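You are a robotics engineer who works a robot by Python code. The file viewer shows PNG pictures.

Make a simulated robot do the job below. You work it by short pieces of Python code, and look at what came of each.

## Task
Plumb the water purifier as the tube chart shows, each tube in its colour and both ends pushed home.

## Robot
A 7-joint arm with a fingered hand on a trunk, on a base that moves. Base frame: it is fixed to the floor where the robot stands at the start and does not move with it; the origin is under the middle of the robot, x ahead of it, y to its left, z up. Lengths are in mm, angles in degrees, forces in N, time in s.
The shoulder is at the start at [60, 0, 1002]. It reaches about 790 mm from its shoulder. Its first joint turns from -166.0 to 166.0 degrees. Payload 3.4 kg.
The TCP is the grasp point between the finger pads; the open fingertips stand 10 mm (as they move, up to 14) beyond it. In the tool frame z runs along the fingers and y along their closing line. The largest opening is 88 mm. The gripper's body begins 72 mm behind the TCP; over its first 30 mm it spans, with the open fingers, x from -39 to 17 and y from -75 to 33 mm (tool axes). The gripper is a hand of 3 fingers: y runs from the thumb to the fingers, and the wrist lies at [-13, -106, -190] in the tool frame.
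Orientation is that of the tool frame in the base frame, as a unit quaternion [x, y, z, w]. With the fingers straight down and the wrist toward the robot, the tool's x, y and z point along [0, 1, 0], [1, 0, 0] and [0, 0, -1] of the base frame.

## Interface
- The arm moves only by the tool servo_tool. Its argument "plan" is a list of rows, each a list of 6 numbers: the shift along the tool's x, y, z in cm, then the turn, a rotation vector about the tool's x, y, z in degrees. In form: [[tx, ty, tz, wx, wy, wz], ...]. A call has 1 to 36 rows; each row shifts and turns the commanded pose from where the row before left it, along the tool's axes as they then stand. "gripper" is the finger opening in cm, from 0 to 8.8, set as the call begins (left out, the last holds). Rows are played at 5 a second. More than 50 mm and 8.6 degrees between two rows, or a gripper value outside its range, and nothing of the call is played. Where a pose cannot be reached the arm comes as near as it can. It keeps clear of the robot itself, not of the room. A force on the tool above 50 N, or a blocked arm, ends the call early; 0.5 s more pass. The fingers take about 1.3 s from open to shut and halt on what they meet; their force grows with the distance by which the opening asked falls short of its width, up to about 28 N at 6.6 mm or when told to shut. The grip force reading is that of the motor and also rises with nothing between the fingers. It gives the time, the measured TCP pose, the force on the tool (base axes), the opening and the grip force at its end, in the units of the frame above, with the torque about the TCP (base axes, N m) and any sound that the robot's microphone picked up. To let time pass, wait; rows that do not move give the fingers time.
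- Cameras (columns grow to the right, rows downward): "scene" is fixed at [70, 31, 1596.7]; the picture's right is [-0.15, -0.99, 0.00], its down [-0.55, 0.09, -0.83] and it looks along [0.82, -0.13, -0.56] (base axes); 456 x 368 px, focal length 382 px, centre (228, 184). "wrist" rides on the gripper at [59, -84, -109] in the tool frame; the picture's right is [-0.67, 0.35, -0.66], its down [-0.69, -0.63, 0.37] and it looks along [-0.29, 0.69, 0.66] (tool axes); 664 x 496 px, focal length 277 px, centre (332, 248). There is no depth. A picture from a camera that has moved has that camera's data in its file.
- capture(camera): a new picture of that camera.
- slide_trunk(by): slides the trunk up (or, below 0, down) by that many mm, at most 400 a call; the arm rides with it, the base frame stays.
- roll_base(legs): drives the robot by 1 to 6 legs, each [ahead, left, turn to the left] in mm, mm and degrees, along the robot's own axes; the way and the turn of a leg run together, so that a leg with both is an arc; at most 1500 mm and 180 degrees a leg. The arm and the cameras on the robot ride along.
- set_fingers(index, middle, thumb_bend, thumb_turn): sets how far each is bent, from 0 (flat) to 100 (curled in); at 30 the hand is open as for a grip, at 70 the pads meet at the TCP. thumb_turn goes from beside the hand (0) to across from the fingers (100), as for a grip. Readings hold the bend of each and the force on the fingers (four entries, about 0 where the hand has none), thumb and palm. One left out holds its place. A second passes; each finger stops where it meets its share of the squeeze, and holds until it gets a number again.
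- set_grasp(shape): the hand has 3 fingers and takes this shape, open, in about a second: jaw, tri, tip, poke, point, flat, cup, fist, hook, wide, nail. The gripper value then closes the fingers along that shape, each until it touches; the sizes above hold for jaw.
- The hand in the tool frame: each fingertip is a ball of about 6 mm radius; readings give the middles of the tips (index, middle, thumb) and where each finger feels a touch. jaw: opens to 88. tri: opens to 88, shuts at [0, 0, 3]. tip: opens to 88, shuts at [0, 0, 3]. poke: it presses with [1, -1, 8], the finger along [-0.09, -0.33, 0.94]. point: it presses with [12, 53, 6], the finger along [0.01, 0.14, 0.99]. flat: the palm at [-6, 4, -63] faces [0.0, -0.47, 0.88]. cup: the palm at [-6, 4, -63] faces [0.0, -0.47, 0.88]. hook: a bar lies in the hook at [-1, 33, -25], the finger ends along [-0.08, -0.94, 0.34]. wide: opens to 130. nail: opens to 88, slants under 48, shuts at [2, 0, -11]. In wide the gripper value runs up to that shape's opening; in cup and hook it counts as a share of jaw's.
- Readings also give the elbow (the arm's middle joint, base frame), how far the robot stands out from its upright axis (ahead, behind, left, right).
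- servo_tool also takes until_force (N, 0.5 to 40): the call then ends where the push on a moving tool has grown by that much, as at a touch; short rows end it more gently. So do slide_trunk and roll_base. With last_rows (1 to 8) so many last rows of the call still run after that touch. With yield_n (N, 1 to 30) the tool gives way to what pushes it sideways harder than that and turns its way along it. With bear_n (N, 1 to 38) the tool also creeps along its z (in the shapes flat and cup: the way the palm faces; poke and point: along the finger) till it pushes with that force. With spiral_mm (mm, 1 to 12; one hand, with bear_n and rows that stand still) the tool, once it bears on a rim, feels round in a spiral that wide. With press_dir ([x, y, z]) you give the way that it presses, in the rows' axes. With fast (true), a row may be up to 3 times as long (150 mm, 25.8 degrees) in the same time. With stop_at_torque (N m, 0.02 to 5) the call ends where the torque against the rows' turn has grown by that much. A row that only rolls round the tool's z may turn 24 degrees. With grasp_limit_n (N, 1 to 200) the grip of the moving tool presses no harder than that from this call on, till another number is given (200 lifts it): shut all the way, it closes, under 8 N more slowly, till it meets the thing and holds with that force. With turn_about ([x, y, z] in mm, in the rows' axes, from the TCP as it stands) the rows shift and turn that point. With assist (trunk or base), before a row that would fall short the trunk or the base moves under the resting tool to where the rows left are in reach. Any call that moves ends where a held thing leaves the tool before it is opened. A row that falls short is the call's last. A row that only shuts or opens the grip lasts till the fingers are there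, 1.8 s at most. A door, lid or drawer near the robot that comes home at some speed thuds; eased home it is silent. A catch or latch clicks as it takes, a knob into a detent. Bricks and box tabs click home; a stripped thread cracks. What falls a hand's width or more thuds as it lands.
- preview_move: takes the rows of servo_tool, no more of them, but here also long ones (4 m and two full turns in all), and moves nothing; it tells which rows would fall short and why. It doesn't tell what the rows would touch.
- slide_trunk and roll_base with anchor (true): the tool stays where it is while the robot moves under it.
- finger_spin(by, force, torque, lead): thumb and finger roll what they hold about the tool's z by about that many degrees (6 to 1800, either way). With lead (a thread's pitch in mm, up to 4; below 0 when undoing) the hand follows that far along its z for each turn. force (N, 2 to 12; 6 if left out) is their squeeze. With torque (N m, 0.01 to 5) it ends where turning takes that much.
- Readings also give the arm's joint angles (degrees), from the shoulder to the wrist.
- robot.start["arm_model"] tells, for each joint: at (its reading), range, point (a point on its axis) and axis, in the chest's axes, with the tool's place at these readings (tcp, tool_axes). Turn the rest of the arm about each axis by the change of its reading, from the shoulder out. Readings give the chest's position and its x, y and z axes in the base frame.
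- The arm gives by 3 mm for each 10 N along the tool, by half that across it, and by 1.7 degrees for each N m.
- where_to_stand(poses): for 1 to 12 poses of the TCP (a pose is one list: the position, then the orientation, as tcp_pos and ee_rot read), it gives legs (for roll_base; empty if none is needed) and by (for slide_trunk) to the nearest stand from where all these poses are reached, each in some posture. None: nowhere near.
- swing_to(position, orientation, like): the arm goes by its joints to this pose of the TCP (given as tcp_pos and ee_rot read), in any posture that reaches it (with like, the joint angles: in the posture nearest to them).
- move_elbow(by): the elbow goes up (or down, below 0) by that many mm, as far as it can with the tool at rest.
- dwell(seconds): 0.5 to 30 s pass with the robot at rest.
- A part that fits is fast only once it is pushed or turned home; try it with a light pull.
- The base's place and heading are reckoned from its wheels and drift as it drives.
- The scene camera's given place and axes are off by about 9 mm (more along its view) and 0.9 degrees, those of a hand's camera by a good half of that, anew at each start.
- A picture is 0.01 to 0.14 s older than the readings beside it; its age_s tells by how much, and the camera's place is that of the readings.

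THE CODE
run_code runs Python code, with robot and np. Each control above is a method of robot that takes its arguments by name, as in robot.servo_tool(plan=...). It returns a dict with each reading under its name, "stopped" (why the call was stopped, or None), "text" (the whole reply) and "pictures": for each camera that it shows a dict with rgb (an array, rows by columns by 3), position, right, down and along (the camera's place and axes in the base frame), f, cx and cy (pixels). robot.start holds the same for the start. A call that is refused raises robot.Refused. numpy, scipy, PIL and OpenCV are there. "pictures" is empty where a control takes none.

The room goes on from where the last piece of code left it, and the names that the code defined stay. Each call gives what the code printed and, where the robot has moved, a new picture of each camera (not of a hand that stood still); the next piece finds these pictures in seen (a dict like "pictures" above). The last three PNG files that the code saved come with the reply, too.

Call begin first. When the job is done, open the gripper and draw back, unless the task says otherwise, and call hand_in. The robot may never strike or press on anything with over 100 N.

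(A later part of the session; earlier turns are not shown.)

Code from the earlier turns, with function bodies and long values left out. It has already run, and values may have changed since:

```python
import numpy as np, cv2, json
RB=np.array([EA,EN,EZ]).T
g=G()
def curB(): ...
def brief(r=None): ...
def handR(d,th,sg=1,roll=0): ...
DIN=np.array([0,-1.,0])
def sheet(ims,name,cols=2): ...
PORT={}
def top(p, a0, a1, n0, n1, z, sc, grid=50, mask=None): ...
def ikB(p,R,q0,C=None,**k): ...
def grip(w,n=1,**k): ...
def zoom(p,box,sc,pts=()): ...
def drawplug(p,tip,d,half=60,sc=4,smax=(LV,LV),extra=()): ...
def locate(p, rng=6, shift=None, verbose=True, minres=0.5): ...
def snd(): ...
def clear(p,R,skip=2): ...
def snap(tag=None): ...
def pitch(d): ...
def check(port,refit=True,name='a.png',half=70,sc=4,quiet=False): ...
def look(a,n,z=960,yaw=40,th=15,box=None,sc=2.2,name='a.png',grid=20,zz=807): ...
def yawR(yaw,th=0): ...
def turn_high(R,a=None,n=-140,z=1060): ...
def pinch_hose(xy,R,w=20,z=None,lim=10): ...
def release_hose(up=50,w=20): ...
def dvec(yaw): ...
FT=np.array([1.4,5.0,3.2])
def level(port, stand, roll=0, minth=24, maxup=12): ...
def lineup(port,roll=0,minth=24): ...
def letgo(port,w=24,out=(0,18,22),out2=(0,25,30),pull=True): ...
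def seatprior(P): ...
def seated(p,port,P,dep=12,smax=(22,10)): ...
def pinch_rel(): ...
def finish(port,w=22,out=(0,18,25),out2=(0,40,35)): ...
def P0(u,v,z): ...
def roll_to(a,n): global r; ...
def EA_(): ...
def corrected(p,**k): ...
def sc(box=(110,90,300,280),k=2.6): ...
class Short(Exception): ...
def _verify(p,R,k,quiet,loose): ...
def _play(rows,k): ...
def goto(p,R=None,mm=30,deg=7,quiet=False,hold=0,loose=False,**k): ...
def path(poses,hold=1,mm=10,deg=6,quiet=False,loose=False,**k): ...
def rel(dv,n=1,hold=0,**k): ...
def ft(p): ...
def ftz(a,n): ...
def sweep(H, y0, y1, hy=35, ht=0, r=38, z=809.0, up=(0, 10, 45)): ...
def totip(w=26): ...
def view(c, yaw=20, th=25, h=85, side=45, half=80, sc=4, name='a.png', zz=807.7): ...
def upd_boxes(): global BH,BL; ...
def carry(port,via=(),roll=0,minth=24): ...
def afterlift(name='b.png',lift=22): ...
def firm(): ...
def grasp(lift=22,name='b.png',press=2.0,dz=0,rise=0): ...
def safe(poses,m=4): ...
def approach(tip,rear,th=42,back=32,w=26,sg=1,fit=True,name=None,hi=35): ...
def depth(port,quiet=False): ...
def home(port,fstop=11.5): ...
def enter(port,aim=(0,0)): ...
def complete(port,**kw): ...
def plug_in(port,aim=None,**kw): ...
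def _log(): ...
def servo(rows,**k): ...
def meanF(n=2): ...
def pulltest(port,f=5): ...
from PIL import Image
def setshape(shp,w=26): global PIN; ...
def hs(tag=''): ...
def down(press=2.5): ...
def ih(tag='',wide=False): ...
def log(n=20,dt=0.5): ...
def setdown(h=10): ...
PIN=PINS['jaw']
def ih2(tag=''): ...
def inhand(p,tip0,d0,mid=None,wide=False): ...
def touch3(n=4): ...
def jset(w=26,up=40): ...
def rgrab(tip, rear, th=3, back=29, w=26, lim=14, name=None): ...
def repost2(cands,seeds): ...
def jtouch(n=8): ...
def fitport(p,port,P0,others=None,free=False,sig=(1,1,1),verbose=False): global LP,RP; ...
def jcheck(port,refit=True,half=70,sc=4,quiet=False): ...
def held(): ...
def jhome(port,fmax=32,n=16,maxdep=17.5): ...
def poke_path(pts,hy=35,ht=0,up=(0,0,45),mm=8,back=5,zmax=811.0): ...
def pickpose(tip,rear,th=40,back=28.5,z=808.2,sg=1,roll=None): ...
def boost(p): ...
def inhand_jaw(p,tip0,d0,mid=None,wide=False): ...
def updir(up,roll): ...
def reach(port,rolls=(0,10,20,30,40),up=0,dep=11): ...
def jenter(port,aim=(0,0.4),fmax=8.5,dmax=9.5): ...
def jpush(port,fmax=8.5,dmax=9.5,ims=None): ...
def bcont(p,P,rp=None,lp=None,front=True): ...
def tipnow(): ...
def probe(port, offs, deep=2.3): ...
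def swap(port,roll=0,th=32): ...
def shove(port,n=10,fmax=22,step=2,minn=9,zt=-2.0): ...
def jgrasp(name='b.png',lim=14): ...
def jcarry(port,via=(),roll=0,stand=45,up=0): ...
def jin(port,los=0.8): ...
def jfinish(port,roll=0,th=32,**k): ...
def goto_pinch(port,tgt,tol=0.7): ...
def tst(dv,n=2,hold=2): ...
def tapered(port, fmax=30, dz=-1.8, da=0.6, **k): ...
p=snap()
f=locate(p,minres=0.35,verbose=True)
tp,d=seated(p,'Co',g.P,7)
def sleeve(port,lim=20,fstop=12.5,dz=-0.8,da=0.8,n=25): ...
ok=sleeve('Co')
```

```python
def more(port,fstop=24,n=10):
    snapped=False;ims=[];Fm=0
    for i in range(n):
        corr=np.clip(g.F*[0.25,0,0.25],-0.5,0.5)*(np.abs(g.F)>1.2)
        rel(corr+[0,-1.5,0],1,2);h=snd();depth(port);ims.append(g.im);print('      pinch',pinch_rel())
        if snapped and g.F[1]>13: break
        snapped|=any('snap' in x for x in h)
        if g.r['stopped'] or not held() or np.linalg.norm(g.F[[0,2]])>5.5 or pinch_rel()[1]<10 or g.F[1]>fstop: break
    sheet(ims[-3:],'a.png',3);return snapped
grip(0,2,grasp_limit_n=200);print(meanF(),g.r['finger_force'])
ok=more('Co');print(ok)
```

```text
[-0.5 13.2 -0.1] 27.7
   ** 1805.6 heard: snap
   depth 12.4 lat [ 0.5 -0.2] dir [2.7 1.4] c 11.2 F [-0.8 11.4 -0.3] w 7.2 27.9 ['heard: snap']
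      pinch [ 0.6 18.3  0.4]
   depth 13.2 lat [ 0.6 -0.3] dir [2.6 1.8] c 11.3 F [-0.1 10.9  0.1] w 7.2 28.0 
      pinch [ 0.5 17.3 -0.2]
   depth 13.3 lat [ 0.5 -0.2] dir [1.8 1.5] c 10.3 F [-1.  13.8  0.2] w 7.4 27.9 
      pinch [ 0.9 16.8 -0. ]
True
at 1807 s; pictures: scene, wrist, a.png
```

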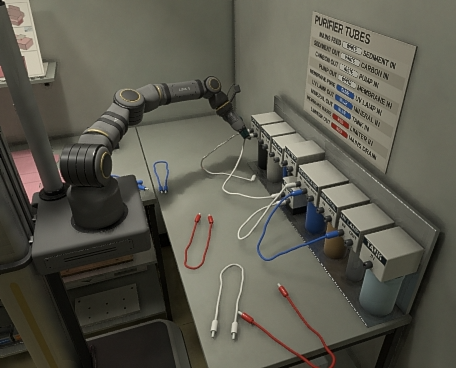

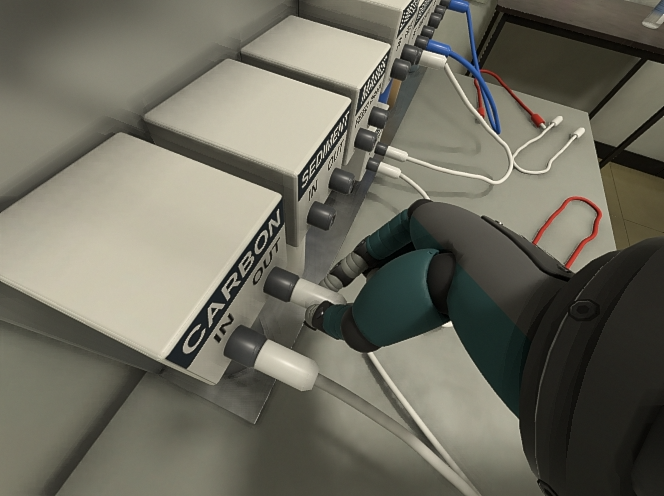

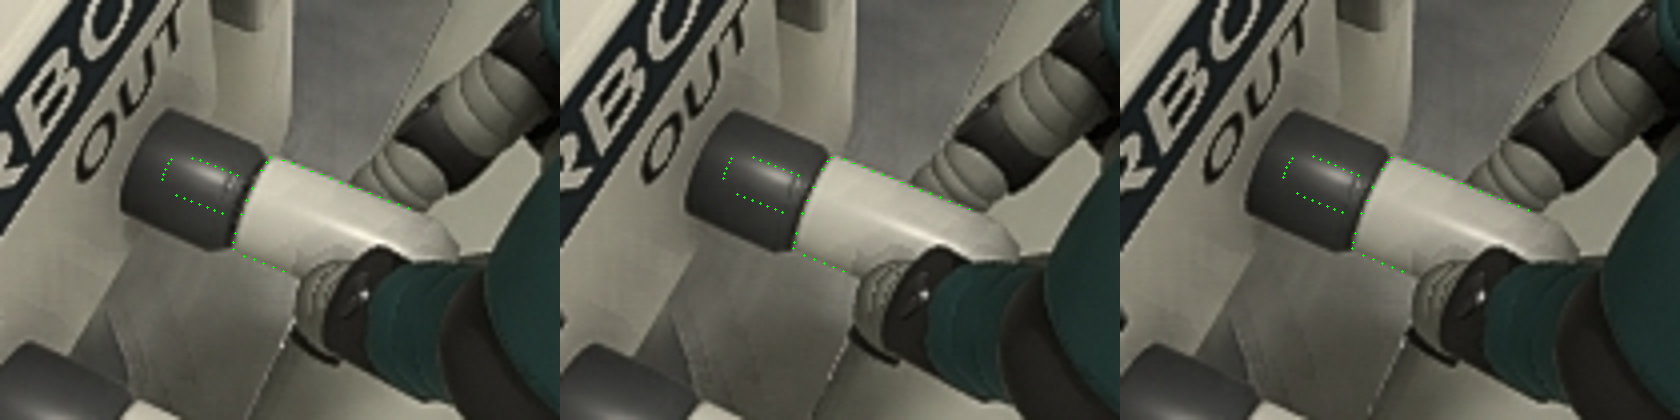

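```python
finish('Co',w=20);upd_boxes()
def swap(port,roll=0,th=32):
    rel([0,max(0,g.F[1]*0.4),0],2,1);grip(22,2,grasp_limit_n=200)
    p0,R0=curB();rel(-R0[:,2]*22+[0,4,0],3,0);P=PORT[port]
    R=handR(DIN,th,1,roll);goto(P+[0,75,60],R,quiet=True,mm=20)
    setshape('tip',21)
    goto(P+[0,24,0]-R@PIN-R[:,2]*24,R,quiet=True,hold=2,mm=15)
    p=snap();f=locate(p,minres=0.35,verbose=False);g.P=f(P) if f else g.P
    tp,d=seated(p,port,g.P,7.5);Image.fromarray(drawplug(p,tp,d,half=70,sc=4,smax=(22,10))).save('b.png');g.dep=-(tp-g.P)[1]
    if not 4<g.dep<13.5: raise Short('plug not where expected')
    e=g.P+[0.5,24,0]-R@PIN;print('clear',clear(e,R),clear(e+[0,-8,0],R))
    goto(e,R,quiet=True,hold=1,mm=8)
def jfinish(port,roll=0,th=34,**k):
    swap(port,roll,th);ok=sleeve(port,fstop=9.5,n=32-g.dep)
    if not ok and held() and np.linalg.norm(g.F[[0,2]])<4:
        grip(0,2,grasp_limit_n=200);meanF();ok=more(port,fstop=20)
    print('snapped',ok)
    if ok: finish(port,w=20,**k);upd_boxes()
    return ok
goto([40,-230,1030],yawR(30,25),hold=2)
p=snap();Image.fromarray(top(p,-200,220,-400,-60,807.7,2.4,20)).save('a.png')
```

```text
seat [  0.4 -13.2  -0.3] [  1.2 -57.3   1.5] 12.9
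DONE ['Mp', 'Ui', 'Po', 'Mi', 'Pi', 'Ci', 'Co']
t 1814.5 B [  38.5 -231.7 1029.5] F [ 0.1 -0.1 -0.2] w 18.9 ff 0.1 q [ 80. -57. 104.  91.  17.  53. 102.]
at 1815 s; pictures: scene, wrist, b.png, a.png
```

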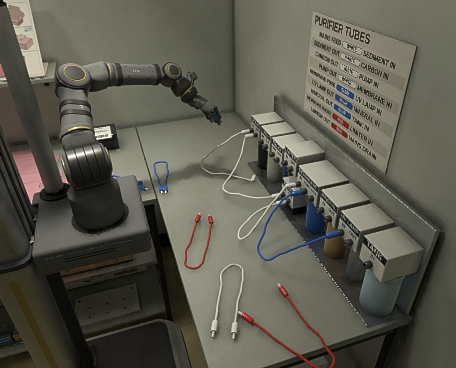

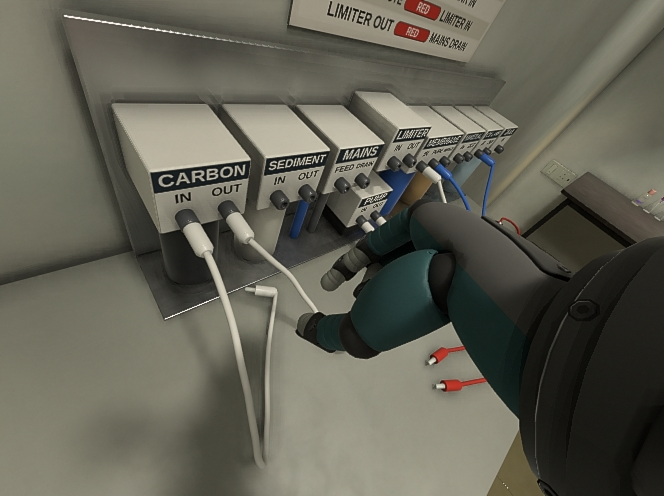

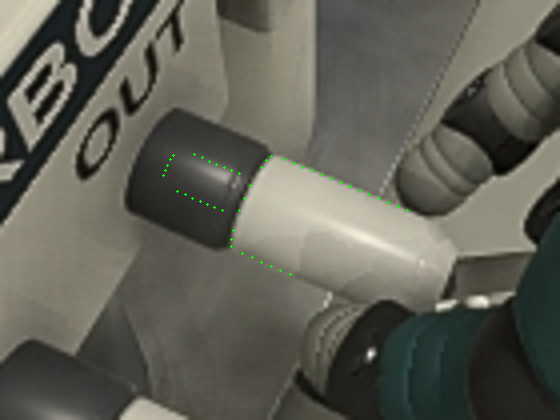

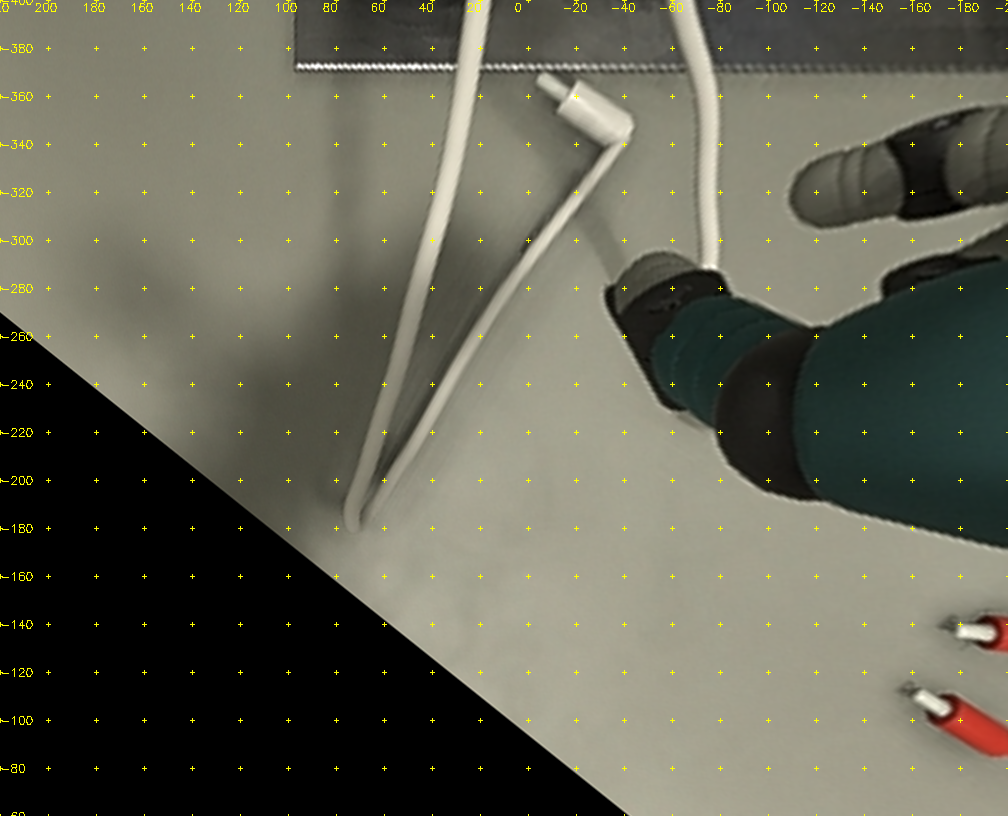

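```python
am=robot.start['arm_model'];print([j['range'] for j in am['joints']] if 'joints' in am else am)
rng=np.random.default_rng(0)
def sols(p,R,n=25):
    S=[]
    for i in range(n):
        s=np.array([rng.uniform(-150,150),rng.uniform(-90,90),rng.uniform(-150,150),rng.uniform(40,130),rng.uniform(-160,160),rng.uniform(-90,90),rng.uniform(-160,160)])
        q,e,pts=ikB(np.array(p,float),R,s)
        if e<0.5: S.append((q.round(0),pts))
    return S
for yaw in (-90,-60):
    R=yawR(yaw,11);print(yaw,clear(np.array([-120,-190,810.]),R))
    for q,pts in sols((-120,-190,810),R,20): print('   ',q,pts[3].round(0))
```

```text
{'at': [0.05, -20.2, 18.92, 117.36, -7.34, 46.92, 23.15], 'range': [[-164.0, 164.0], [-84.0, 118.0], [-147.0, 147.0], [2.0, 147.0], [-164.0, 164.0], [-115.0, 115.0], [-172.0, 172.0]], 'point': [[60.6, -0.6, -153.2], [60.7, -0.7, 0.3], [33.8, -0.7, 73.6], [1.4, 10.3, 255.9], [99.1, 43.9, 275.5], [299.1, 104.6, 245.6], [341.2, 104.6, 189.6]], 'axis': [[-0.0007, 0.0007, -1.0], [0.0009, 1.0, 0.0007], [-0.3446, -0.0003, 0.9387], [-0.3036, 0.9463, -0.1111], [0.9473, 0.2873, -0.1418], [-0.3141, 0.9196, -0.2358], [0.6013, 0.0006, -0.799]], 'slides': [False, False, False, False, False, False, False], 'tcp': [404.9, 117.4, 55.7], 'tool_axes': [[0.0, 1.0, 0.0007], [1.0, 0.0, -0.0006], [-0.0006, 0.0007, -1.0]]}
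-90 (29.7, 12, 10)
    [ -46.   80.  -49.   62. -132.  -98.    2.] [ -84.  -15. 1130.]
    [  -2.   75.   36.   62.  -28.   91. -141.] [-228.  -74. 1149.]
    [  -2.   75.   36.   62.  -28.   91. -141.] [-227.  -74. 1149.]
    [ -46.   80.  -49.   62. -132.  -98.    2.] [ -84.  -15. 1130.]
    [ -46.   80.  -49.   62. -132.  -98.    2.] [ -84.  -15. 1130.]
    [  -2.   75.   35.   62.  -27.   91. -141.] [-226.  -74. 1150.]
    [  7.  84.  56.  62. 134. -97.  47.] [-258.  -79. 1118.]
    [ -46.   80.  -49.   62. -132.  -98.    2.] [ -84.  -15. 1130.]
    [  -2.   75.   36.   62.  -28.   91. -141.] [-227.  -74. 1149.]
    [  -2.   75.   35.   62.  -27.   91. -141.] [-227.  -74. 1150.]
-60 (35.7, 5, 'table')
    [  -4.   74.   40.   69.  -45.   92. -156.] [-215.  -71. 1157.]
    [ 120.  -83.  122.   69. -137.  -92.  -23.] [ -44.   27. 1122.]
    [ -60.   84.  -60.   69. -135.  -92.  -24.] [ -43.   29. 1118.]
    [  -4.   74.   40.   69.  -45.   92. -156.] [-215.  -71. 1157.]
    [121. -82. 124.  69.  42.  91. 158.] [ -46.   25. 1126.]
    [  -4.   74.   40.   69.  -45.   92. -156.] [-216.  -71. 1157.]
    [ -60.   84.  -60.   69. -135.  -92.  -24.] [ -43.   29. 1118.]
    [121. -82. 124.  69.  42.  91. 158.] [ -46.   25. 1126.]
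    [ -57.   79.  -51.   69. -144.  -89.  -19.] [ -53.   18. 1138.]
    [ -2.  76.  45.  69. 131. -94.  25.] [-224.  -74. 1150.]
    [-58.  81. -55.  69.  40.  90. 159.] [ -48.   23. 1130.]
    [-58.  81. -55.  69.  40.  90. 159.] [ -48.   23. 1130.]
at 1815 s; pictures: none, as the robot has not moved
```

```python
goto([-110,-200,1020],yawR(120,5),hold=2)
p=snap();Image.fromarray(top(p,-280,160,-400,-60,805,2.4,20)).save('a.png')
Image.fromarray(sc((170,110,310,250),6)).save('b.png')
```

```text
t 1818.0 B [-110.  -198.9 1021.9] F [ 0.1  0.2 -0.5] w 18.9 ff 0.0 q [116.  -4. 127. 124.  48.  26. -55.]
at 1818 s; pictures: scene, wrist, a.png, b.png
```

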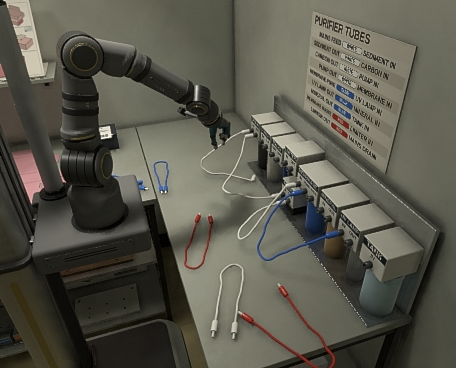

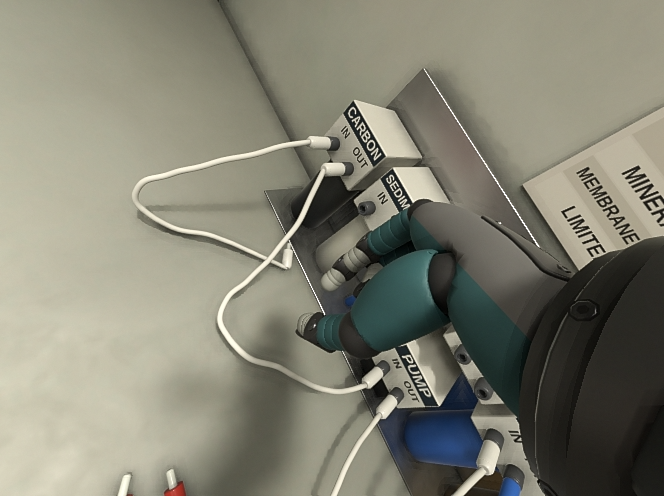

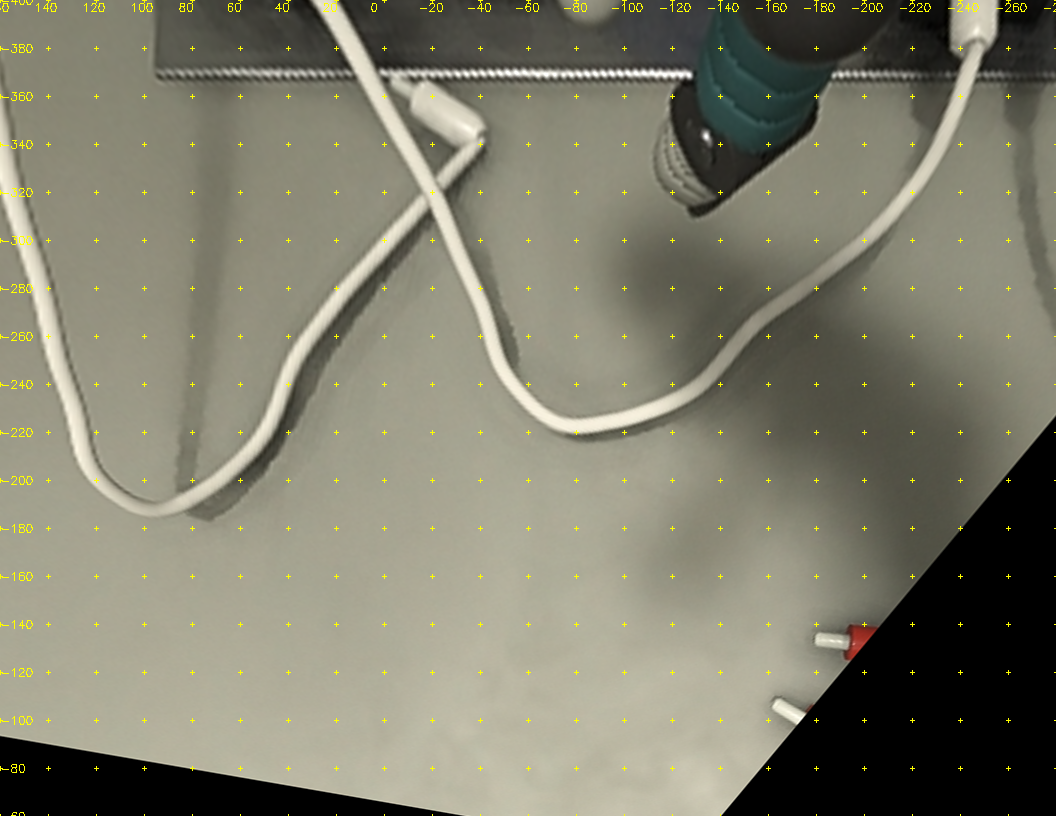

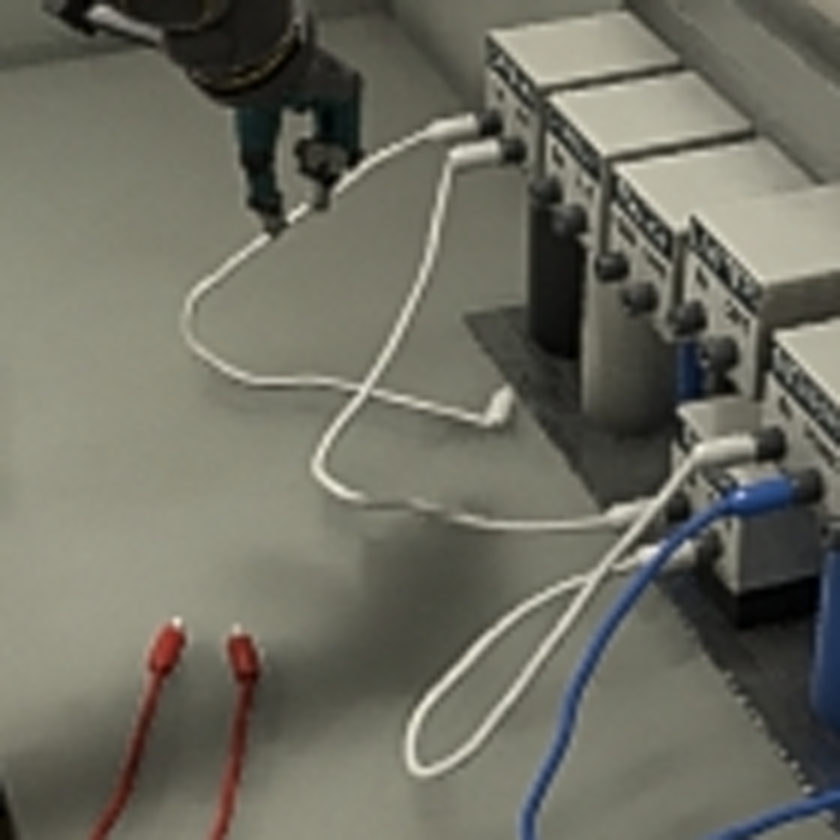

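```python
R=yawR(138,8);print(clear(np.array([14,-283,810.]),R))
goto([20,-240,960],R,quiet=True)
goto([22,-262,860],R,quiet=True,gripper=2.0,hold=2)
p=snap();Image.fromarray(top(p,-60,100,-360,-200,806,4,10)).save('a.png')
```

```text
(36.1, 5, 'table')
at 1821 s; pictures: scene, wrist, a.png
```

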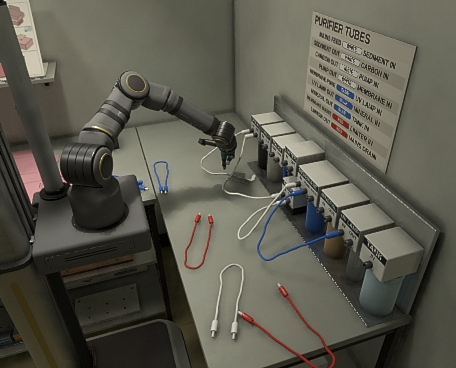

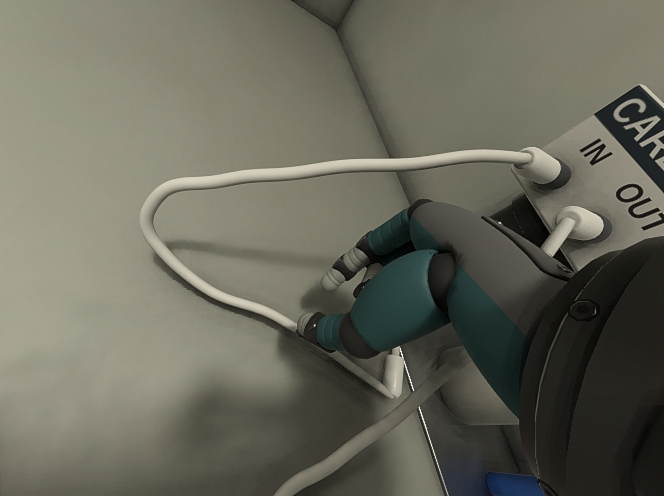

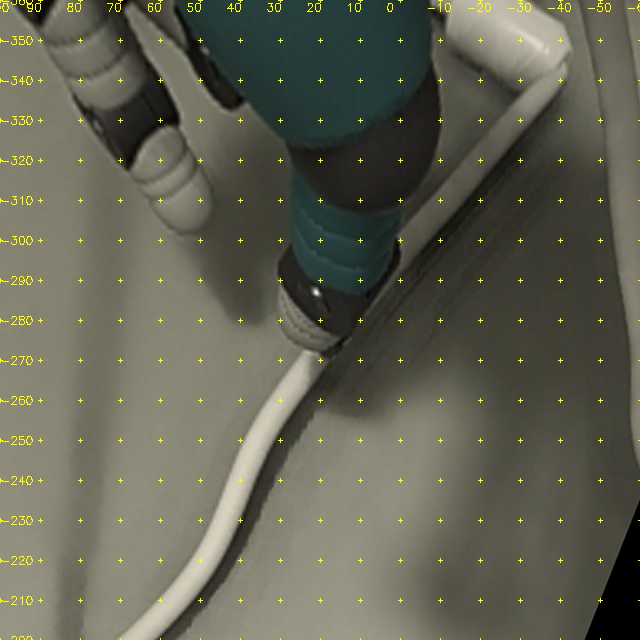

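```python
pinch_hose((15,-278),R,w=20)
rel([0,0,8],1,1);print(g.r.get('touch'))
path(safe([((45,-245,822),yawR(132,8)),((65,-205,822),yawR(115,8)),((50,-165,820),yawR(100,8))]),mm=8,deg=4,hold=2)
p=snap();Image.fromarray(top(p,-140,200,-360,-60,806,3,20)).save('a.png')
Image.fromarray(sc((170,110,310,250),6)).save('b.png')
```

```text
t 1824.4 B [  15.5 -279.   810.6] F [-0.5 -1.3  0.1] w 18.7 ff 0.0 q [125. -70. 133.  86. 110.  50. -91.] STOP:stopped in row 7: the force on the tool changed by as much as was asked; the commanded pose now lies on the row's line, as far along as the tool got
0.0 [0.0, 0.0, 0.1, 0.0, 0.0, 0.0]
None
t 1831.5 B [  51.3 -165.   820.1] F [ 0.3 -0.4  0.2] w 0.0 ff 4.3 q [ 89. -60. 130. 115. 131.  18. -66.]
at 1832 s; pictures: scene, wrist, a.png, b.png
```

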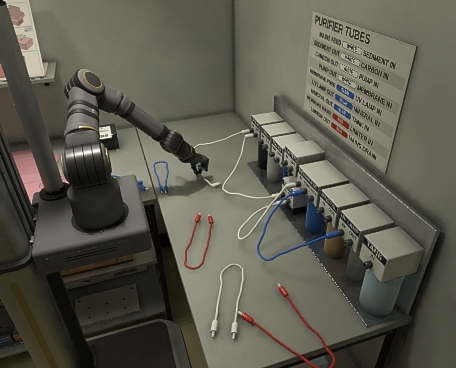

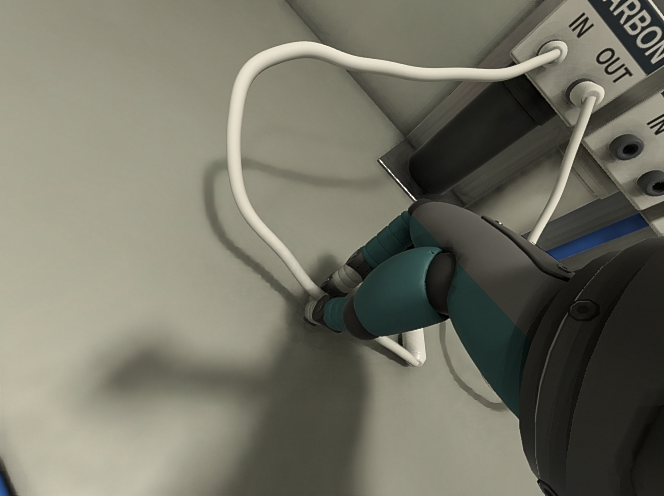

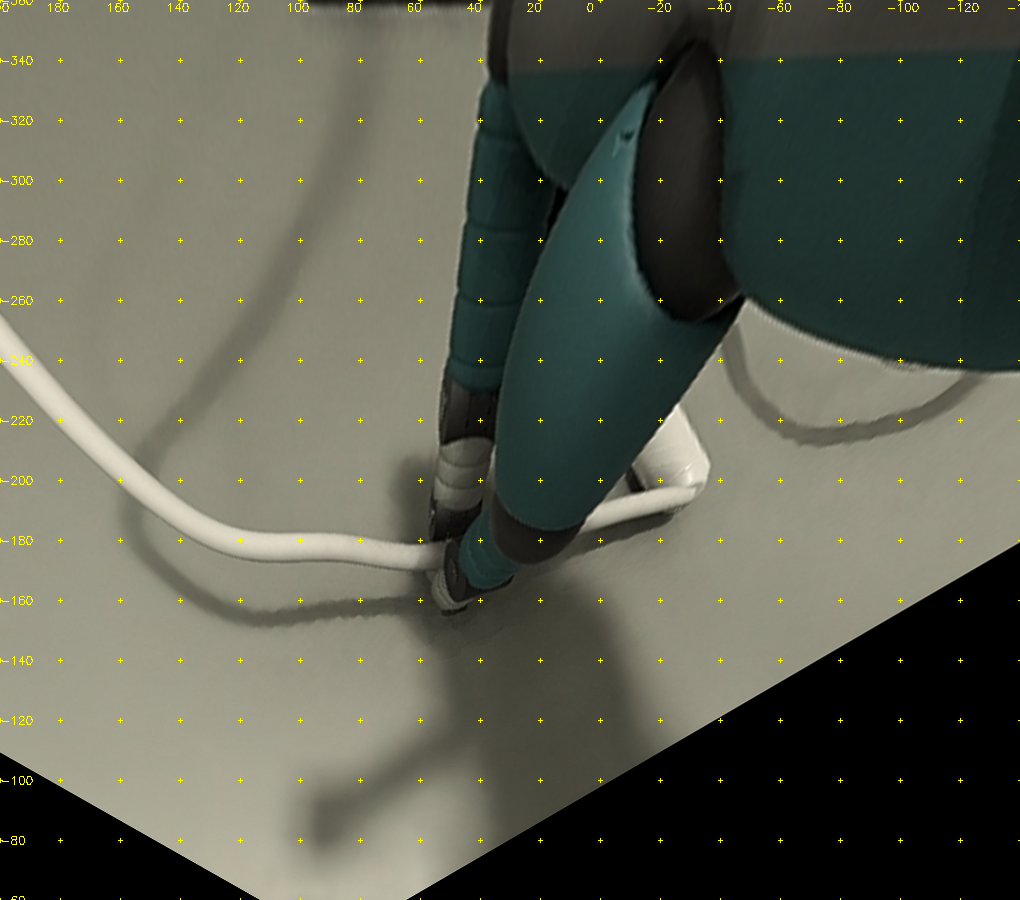

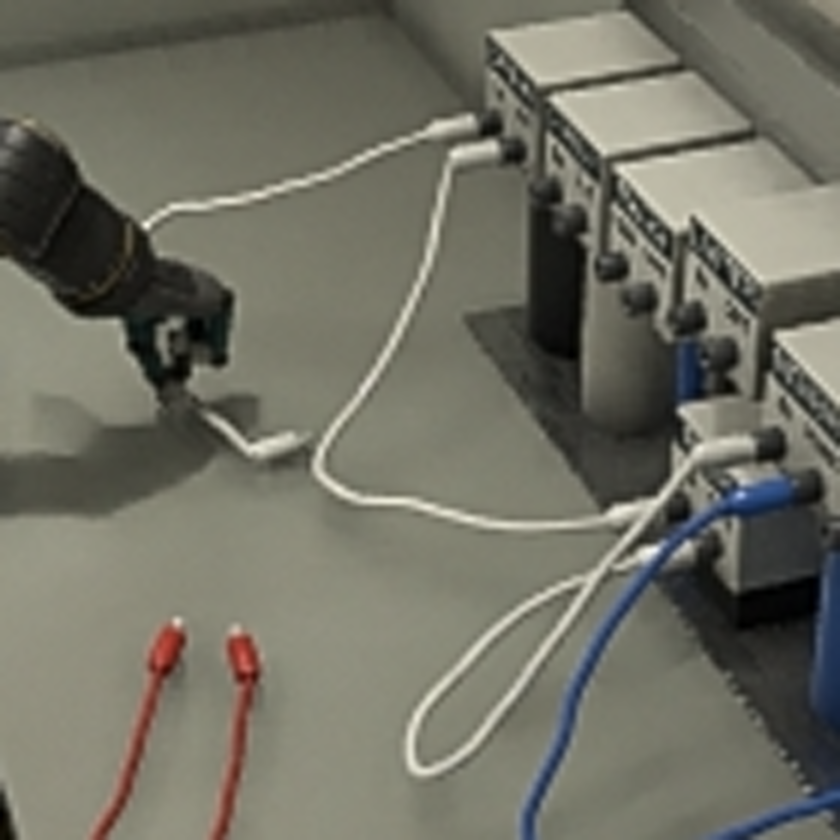

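```python
goto([55,-150,812],yawR(105,8),mm=6,quiet=True,hold=1)
release_hose(60,20)
goto([-10,-170,930],yawR(70,10),quiet=True,hold=2)
p=snap();Image.fromarray(top(p,-140,200,-360,-60,806,3,20)).save('a.png')
Image.fromarray(sc((170,110,310,250),6)).save('b.png');brief()
```

```text
t 1837.3 B [  -9.2 -170.1  928.3] F [0.5 0.7 0.3] w 21.3 ff 0.0 q [100. -26. 142. 122. 132. -20. -66.]
at 1838 s; pictures: scene, wrist, a.png, b.png
```

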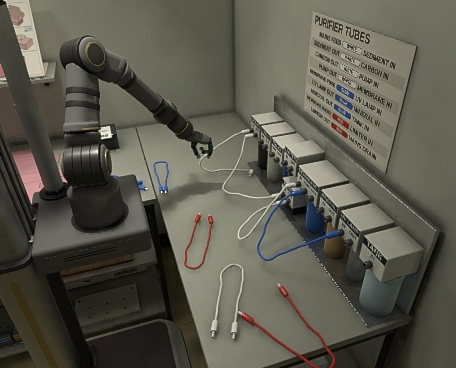

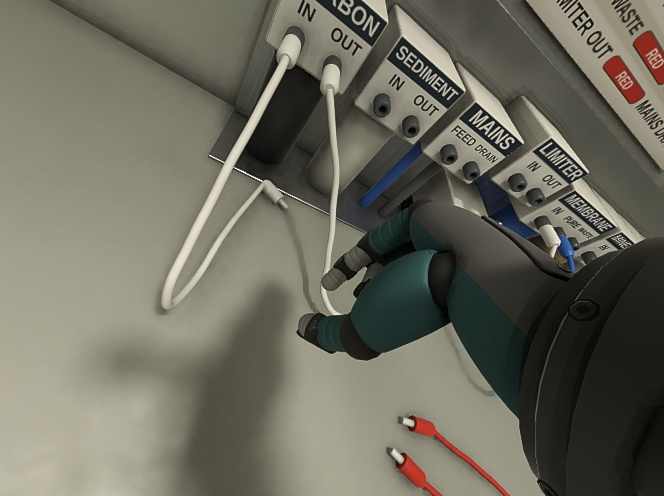

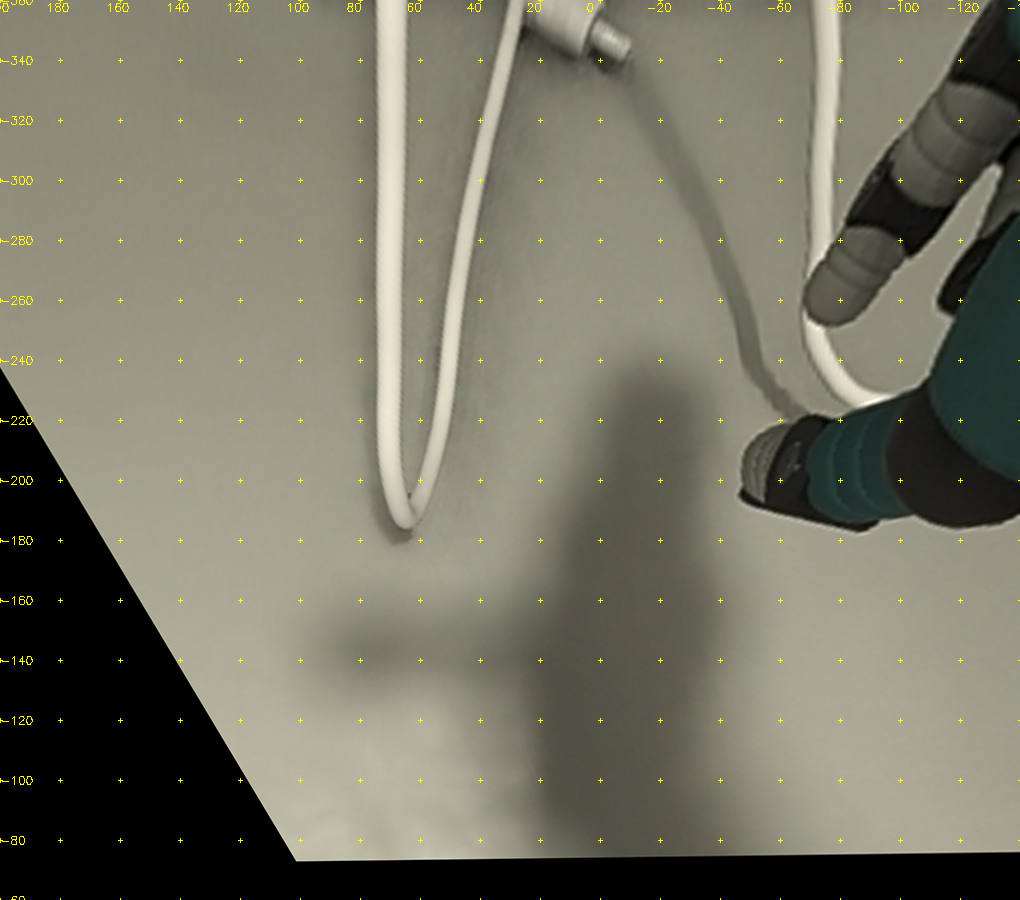

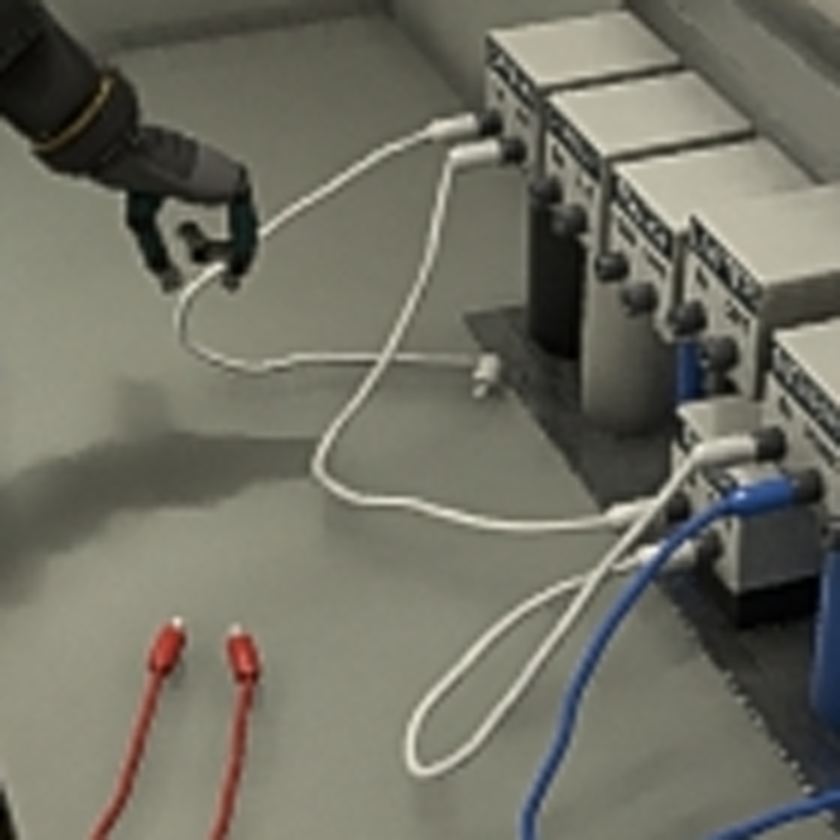

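```python
goto([0,-200,980],yawR(130,5),quiet=True)
g.r=robot.set_grasp(shape='poke')
R=yawR(145,0)
goto(np.array([15,-235,900.])-R@FT,R,quiet=True)
goto(np.array([30,-270,850.])-R@FT,R,quiet=True,hold=2,mm=12)
p=snap();Image.fromarray(top(p,-60,120,-380,-200,806,4,10)).save('a.png');brief()
```

```text
t 1839.9 B [  -3.  -185.1  959. ] F [ 0.4 -0.7 -0.4] w 21.3 ff 0.1 q [ 114.  -17.  148.  124.  162.   -4. -134.] 
Traceback (most recent call last):
  File "code202", line 1, in <module>
    goto([0,-200,980],yawR(130,5),quiet=True)
    ~~~~^^^^^^^^^^^^^^^^^^^^^^^^^^^^^^^^^^^^^
  File "code78", line 14, in goto
    _play(rows_between(p0,R0,p,R,mm,deg)+[[0]*6]*hold,k);_verify(p,R,k,quiet,loose);return g.r
                                                         ~~~~~~~^^^^^^^^^^^^^^^^^^^
  File "code78", line 7, in _verify
    raise Short('fell short by %s, %.1f deg: %s'%(p1-p,er,g.r['text'][-250:]))
Short: fell short by [ -3.   14.9 -21. ], 28.1 deg: travel left (down, up): [-583.0, 7.0]
robot x, y, heading: [922.6, 317.0, -80.2]
stands out: [467.0, 272.0, 289.0, 266.0]
chest position: [925.1, 317.2, 1108.9]
chest axes: [[0.1683, -0.9857, 0.0004], [0.9857, 0.1683, -0.0009], [0.0009, 0.0006, 1.0]]
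at 1840 s; pictures: scene, wrist
```

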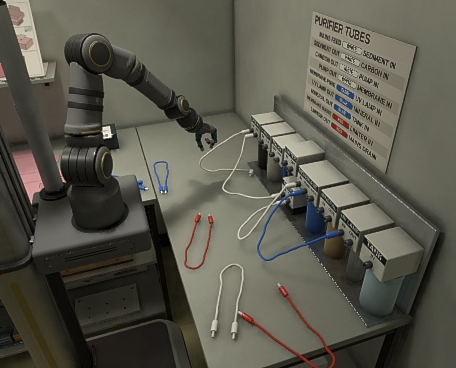

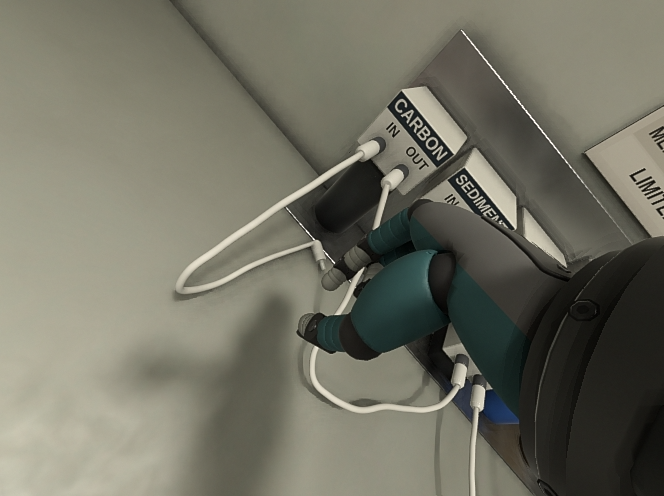

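```python
goto([-3,-185,1020],quiet=True)
print(repost2([((0,-200,1030),yawR(140,8)),((-20,-180,1050),yawR(140,15))],[[125,-50,130,100,90,50,-85],[-50,45,-45,100,90,50,-85],[0,20,20,100,20,50,-50]]))
```

```text
to [ 96. -35. 106. 108.  79.  56. -73.] 0.0 path min [  -5.6 -266.8 1019. ] max [  28.3 -184.6 1055.3]
t 1843.1 B [  -0.3 -200.  1031. ] F [ 0.7 -0.  -0.3] w 21.4 ff 0.1 q [ 97. -34. 107. 108.  78.  56. -73.] 
True
at 1843 s; pictures: scene, wrist
```

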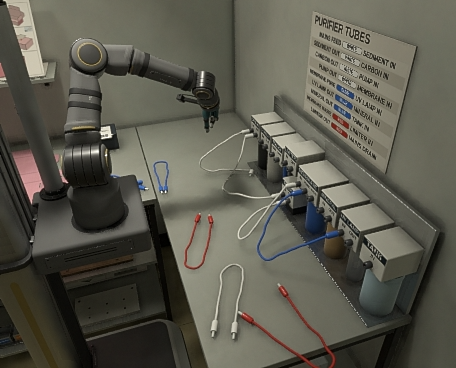

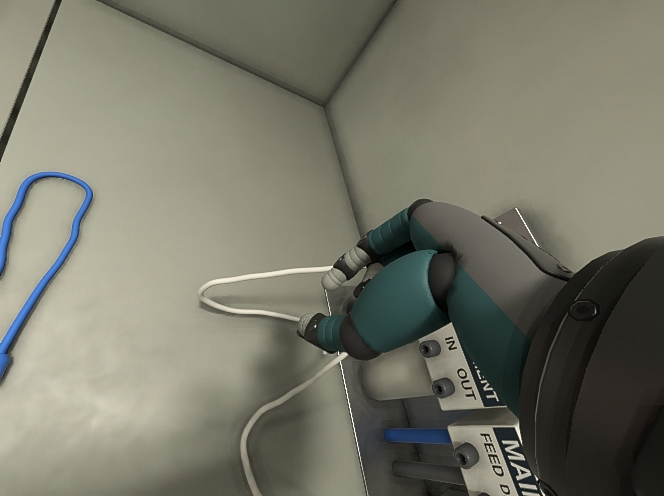

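```python
R=yawR(152,0)
goto([5,-225,940],R,quiet=True)
goto([15,-265,850],R,quiet=True,hold=2,mm=12,gripper=2.0)
p=snap();Image.fromarray(top(p,-60,120,-380,-200,806,4,10)).save('a.png');brief()
```

```text
t 1846.8 B [  16.8 -263.9  849.9] F [-0.4  1.7 -0.1] w 21.4 ff 0.0 q [ 121.  -63.  131.   91.  104.   52. -102.]
at 1847 s; pictures: scene, wrist, a.png
```

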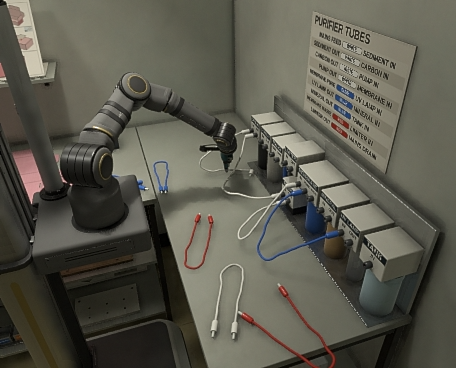

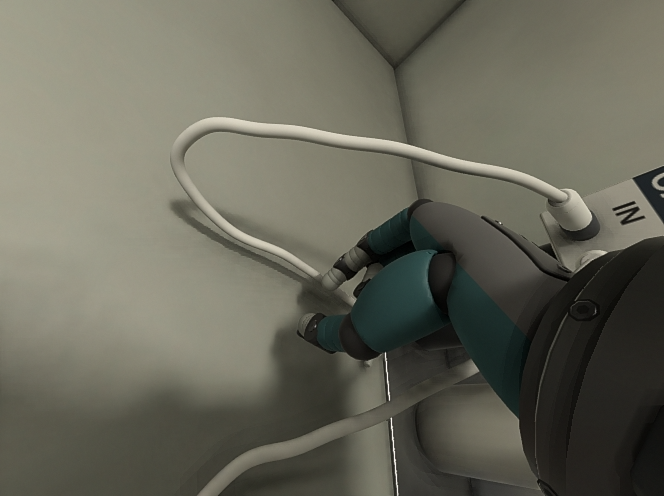

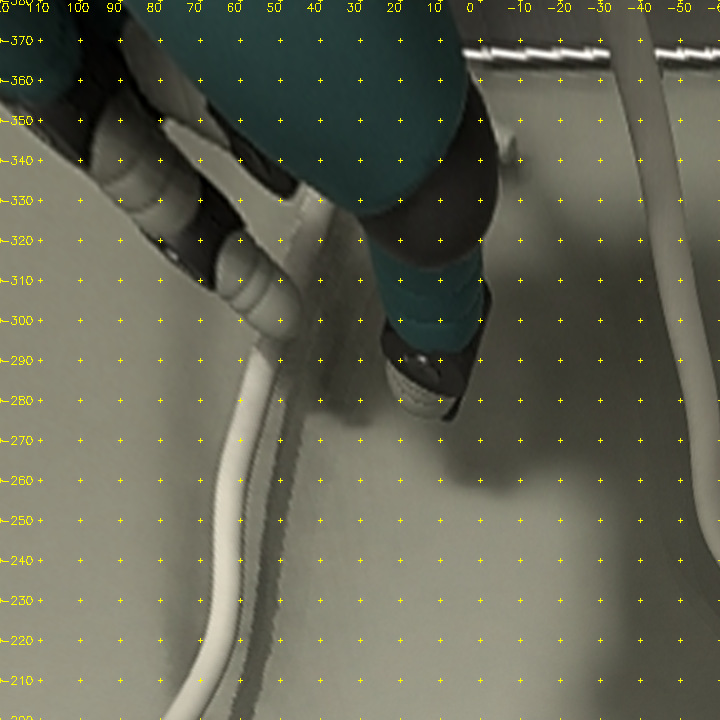

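```python
R=yawR(160,0)
goto([38,-296,845],R,quiet=True,mm=8,hold=1)
goto([38.5,-297,822],R,quiet=True,mm=6,hold=2)
a=zoom(snap(),(220,200,440,400),3)
grip(0,3,grasp_limit_n=10);print(g.r['gripper_width'],g.r['finger forces'],g.r.get('touch'))
b=zoom(snap(),(220,200,440,400),3);sheet([a,b],'a.png',2)
```

```text
0.0 [0.0, 0.0, 0.1, 0.1, 0.0, 0.1] None
at 1852 s; pictures: scene, wrist, a.png
```

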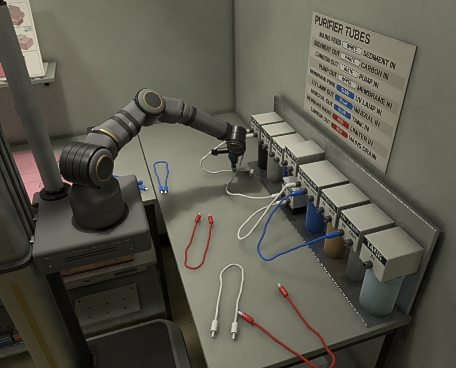

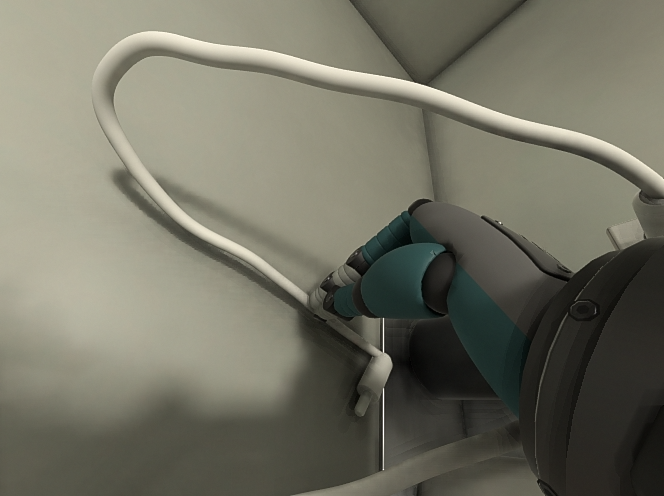

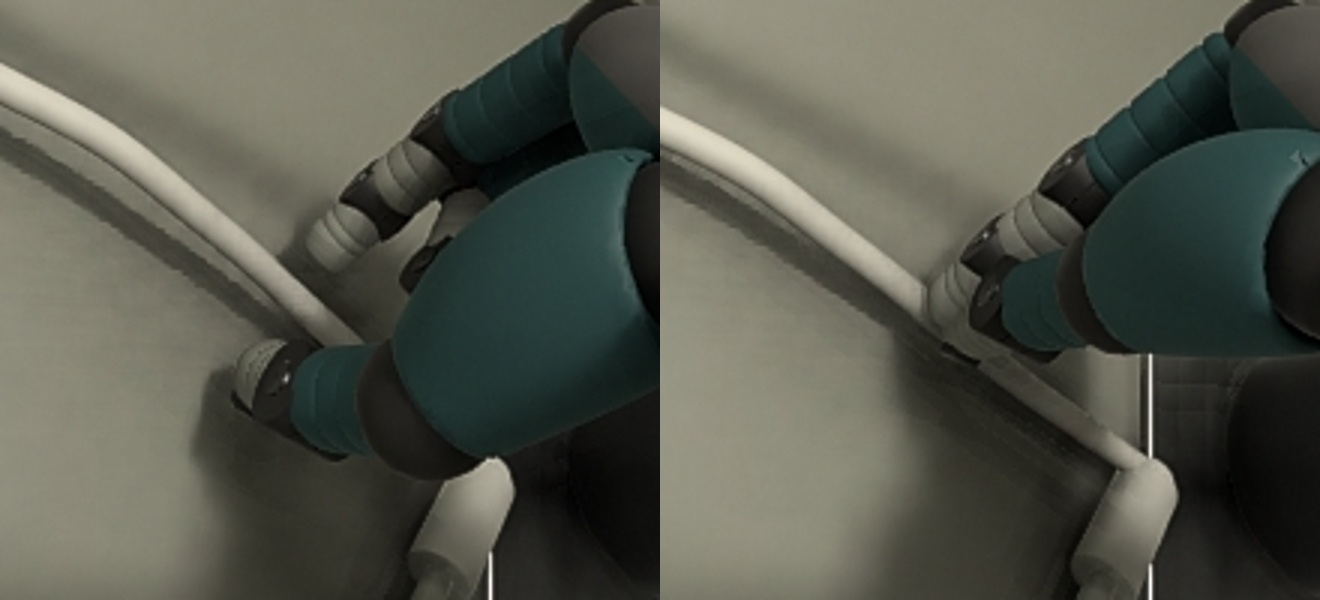

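```python
grip(20,2,grasp_limit_n=200);rel([0,0,-9],3,2)
a=zoom(snap(),(220,200,440,400),3)
grip(0,3,grasp_limit_n=10);print(g.r['gripper_width'],g.r['finger forces'],g.r.get('touch'));brief()
b=zoom(snap(),(220,200,440,400),3);sheet([a,b],'a.png',2)
```

```text
0.1 [0.1, 0.0, 0.0, 0.1, 0.1, 0.1] None
t 1857.0 B [  39.4 -298.9  813.2] F [0.3 0.6 0.1] w 0.1 ff 10.4 q [ 129.  -75.  133.   71.  102.   56. -100.]
at 1857 s; pictures: scene, wrist, a.png
```

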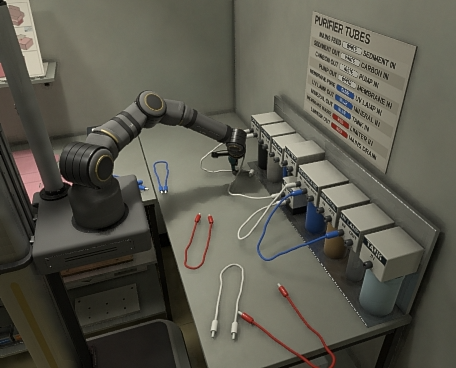

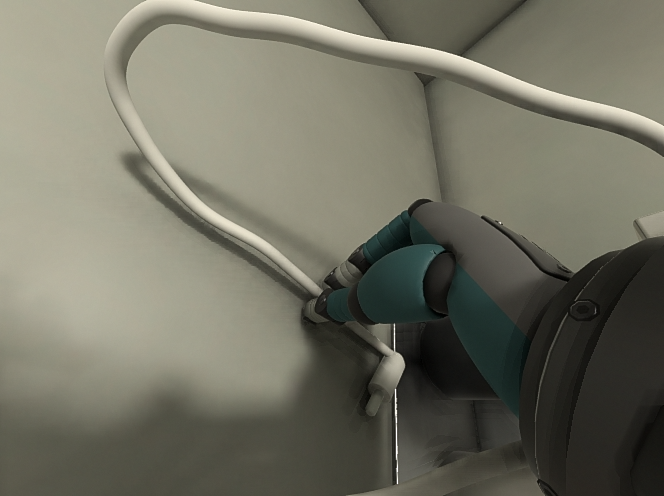

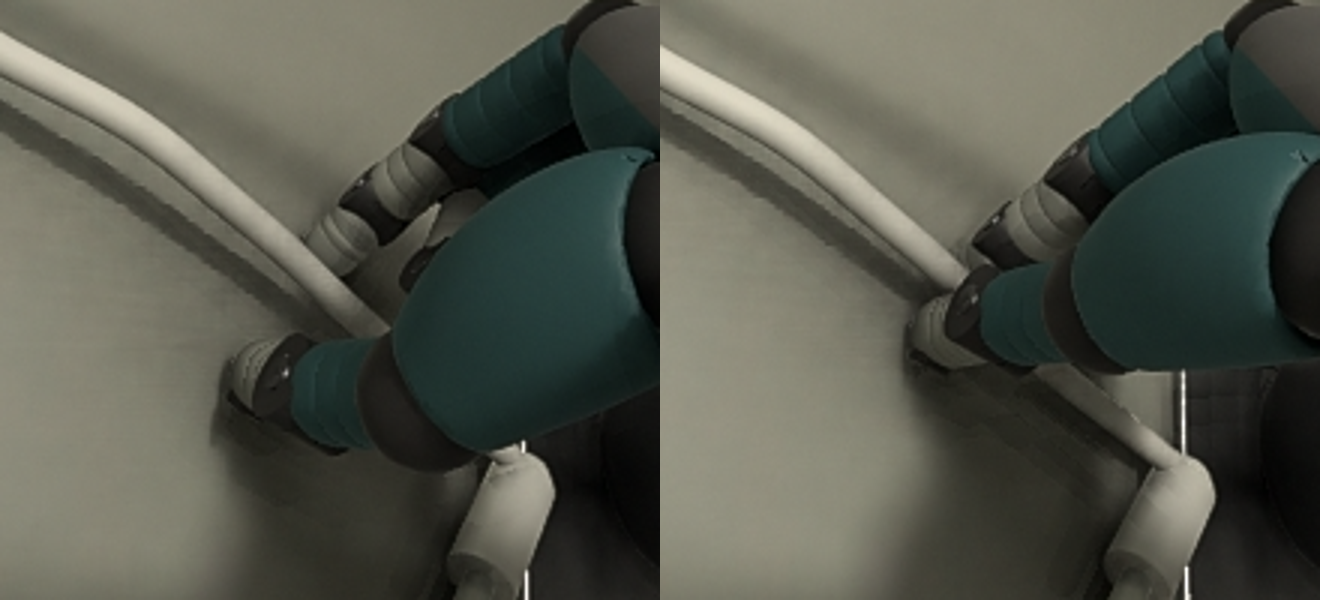

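```python
grip(18,2,grasp_limit_n=200);rel([0,0,4.2],2,2)
a=zoom(snap(),(220,200,440,400),3)
grip(0,3,grasp_limit_n=10);print(g.r['gripper_width'],g.r['finger forces'],g.r.get('touch'));brief()
b=zoom(snap(),(220,200,440,400),3);sheet([a,b],'a.png',2)
```

```text
0.2 [0.0, 0.0, 0.0, 0.0, 0.0, 0.0] None
t 1861.1 B [  39.7 -298.7  817.7] F [0.1 0.1 1.1] w 0.2 ff 9.7 q [ 129.  -74.  133.   71.  101.   56. -100.]
at 1861 s; pictures: scene, wrist, a.png
```

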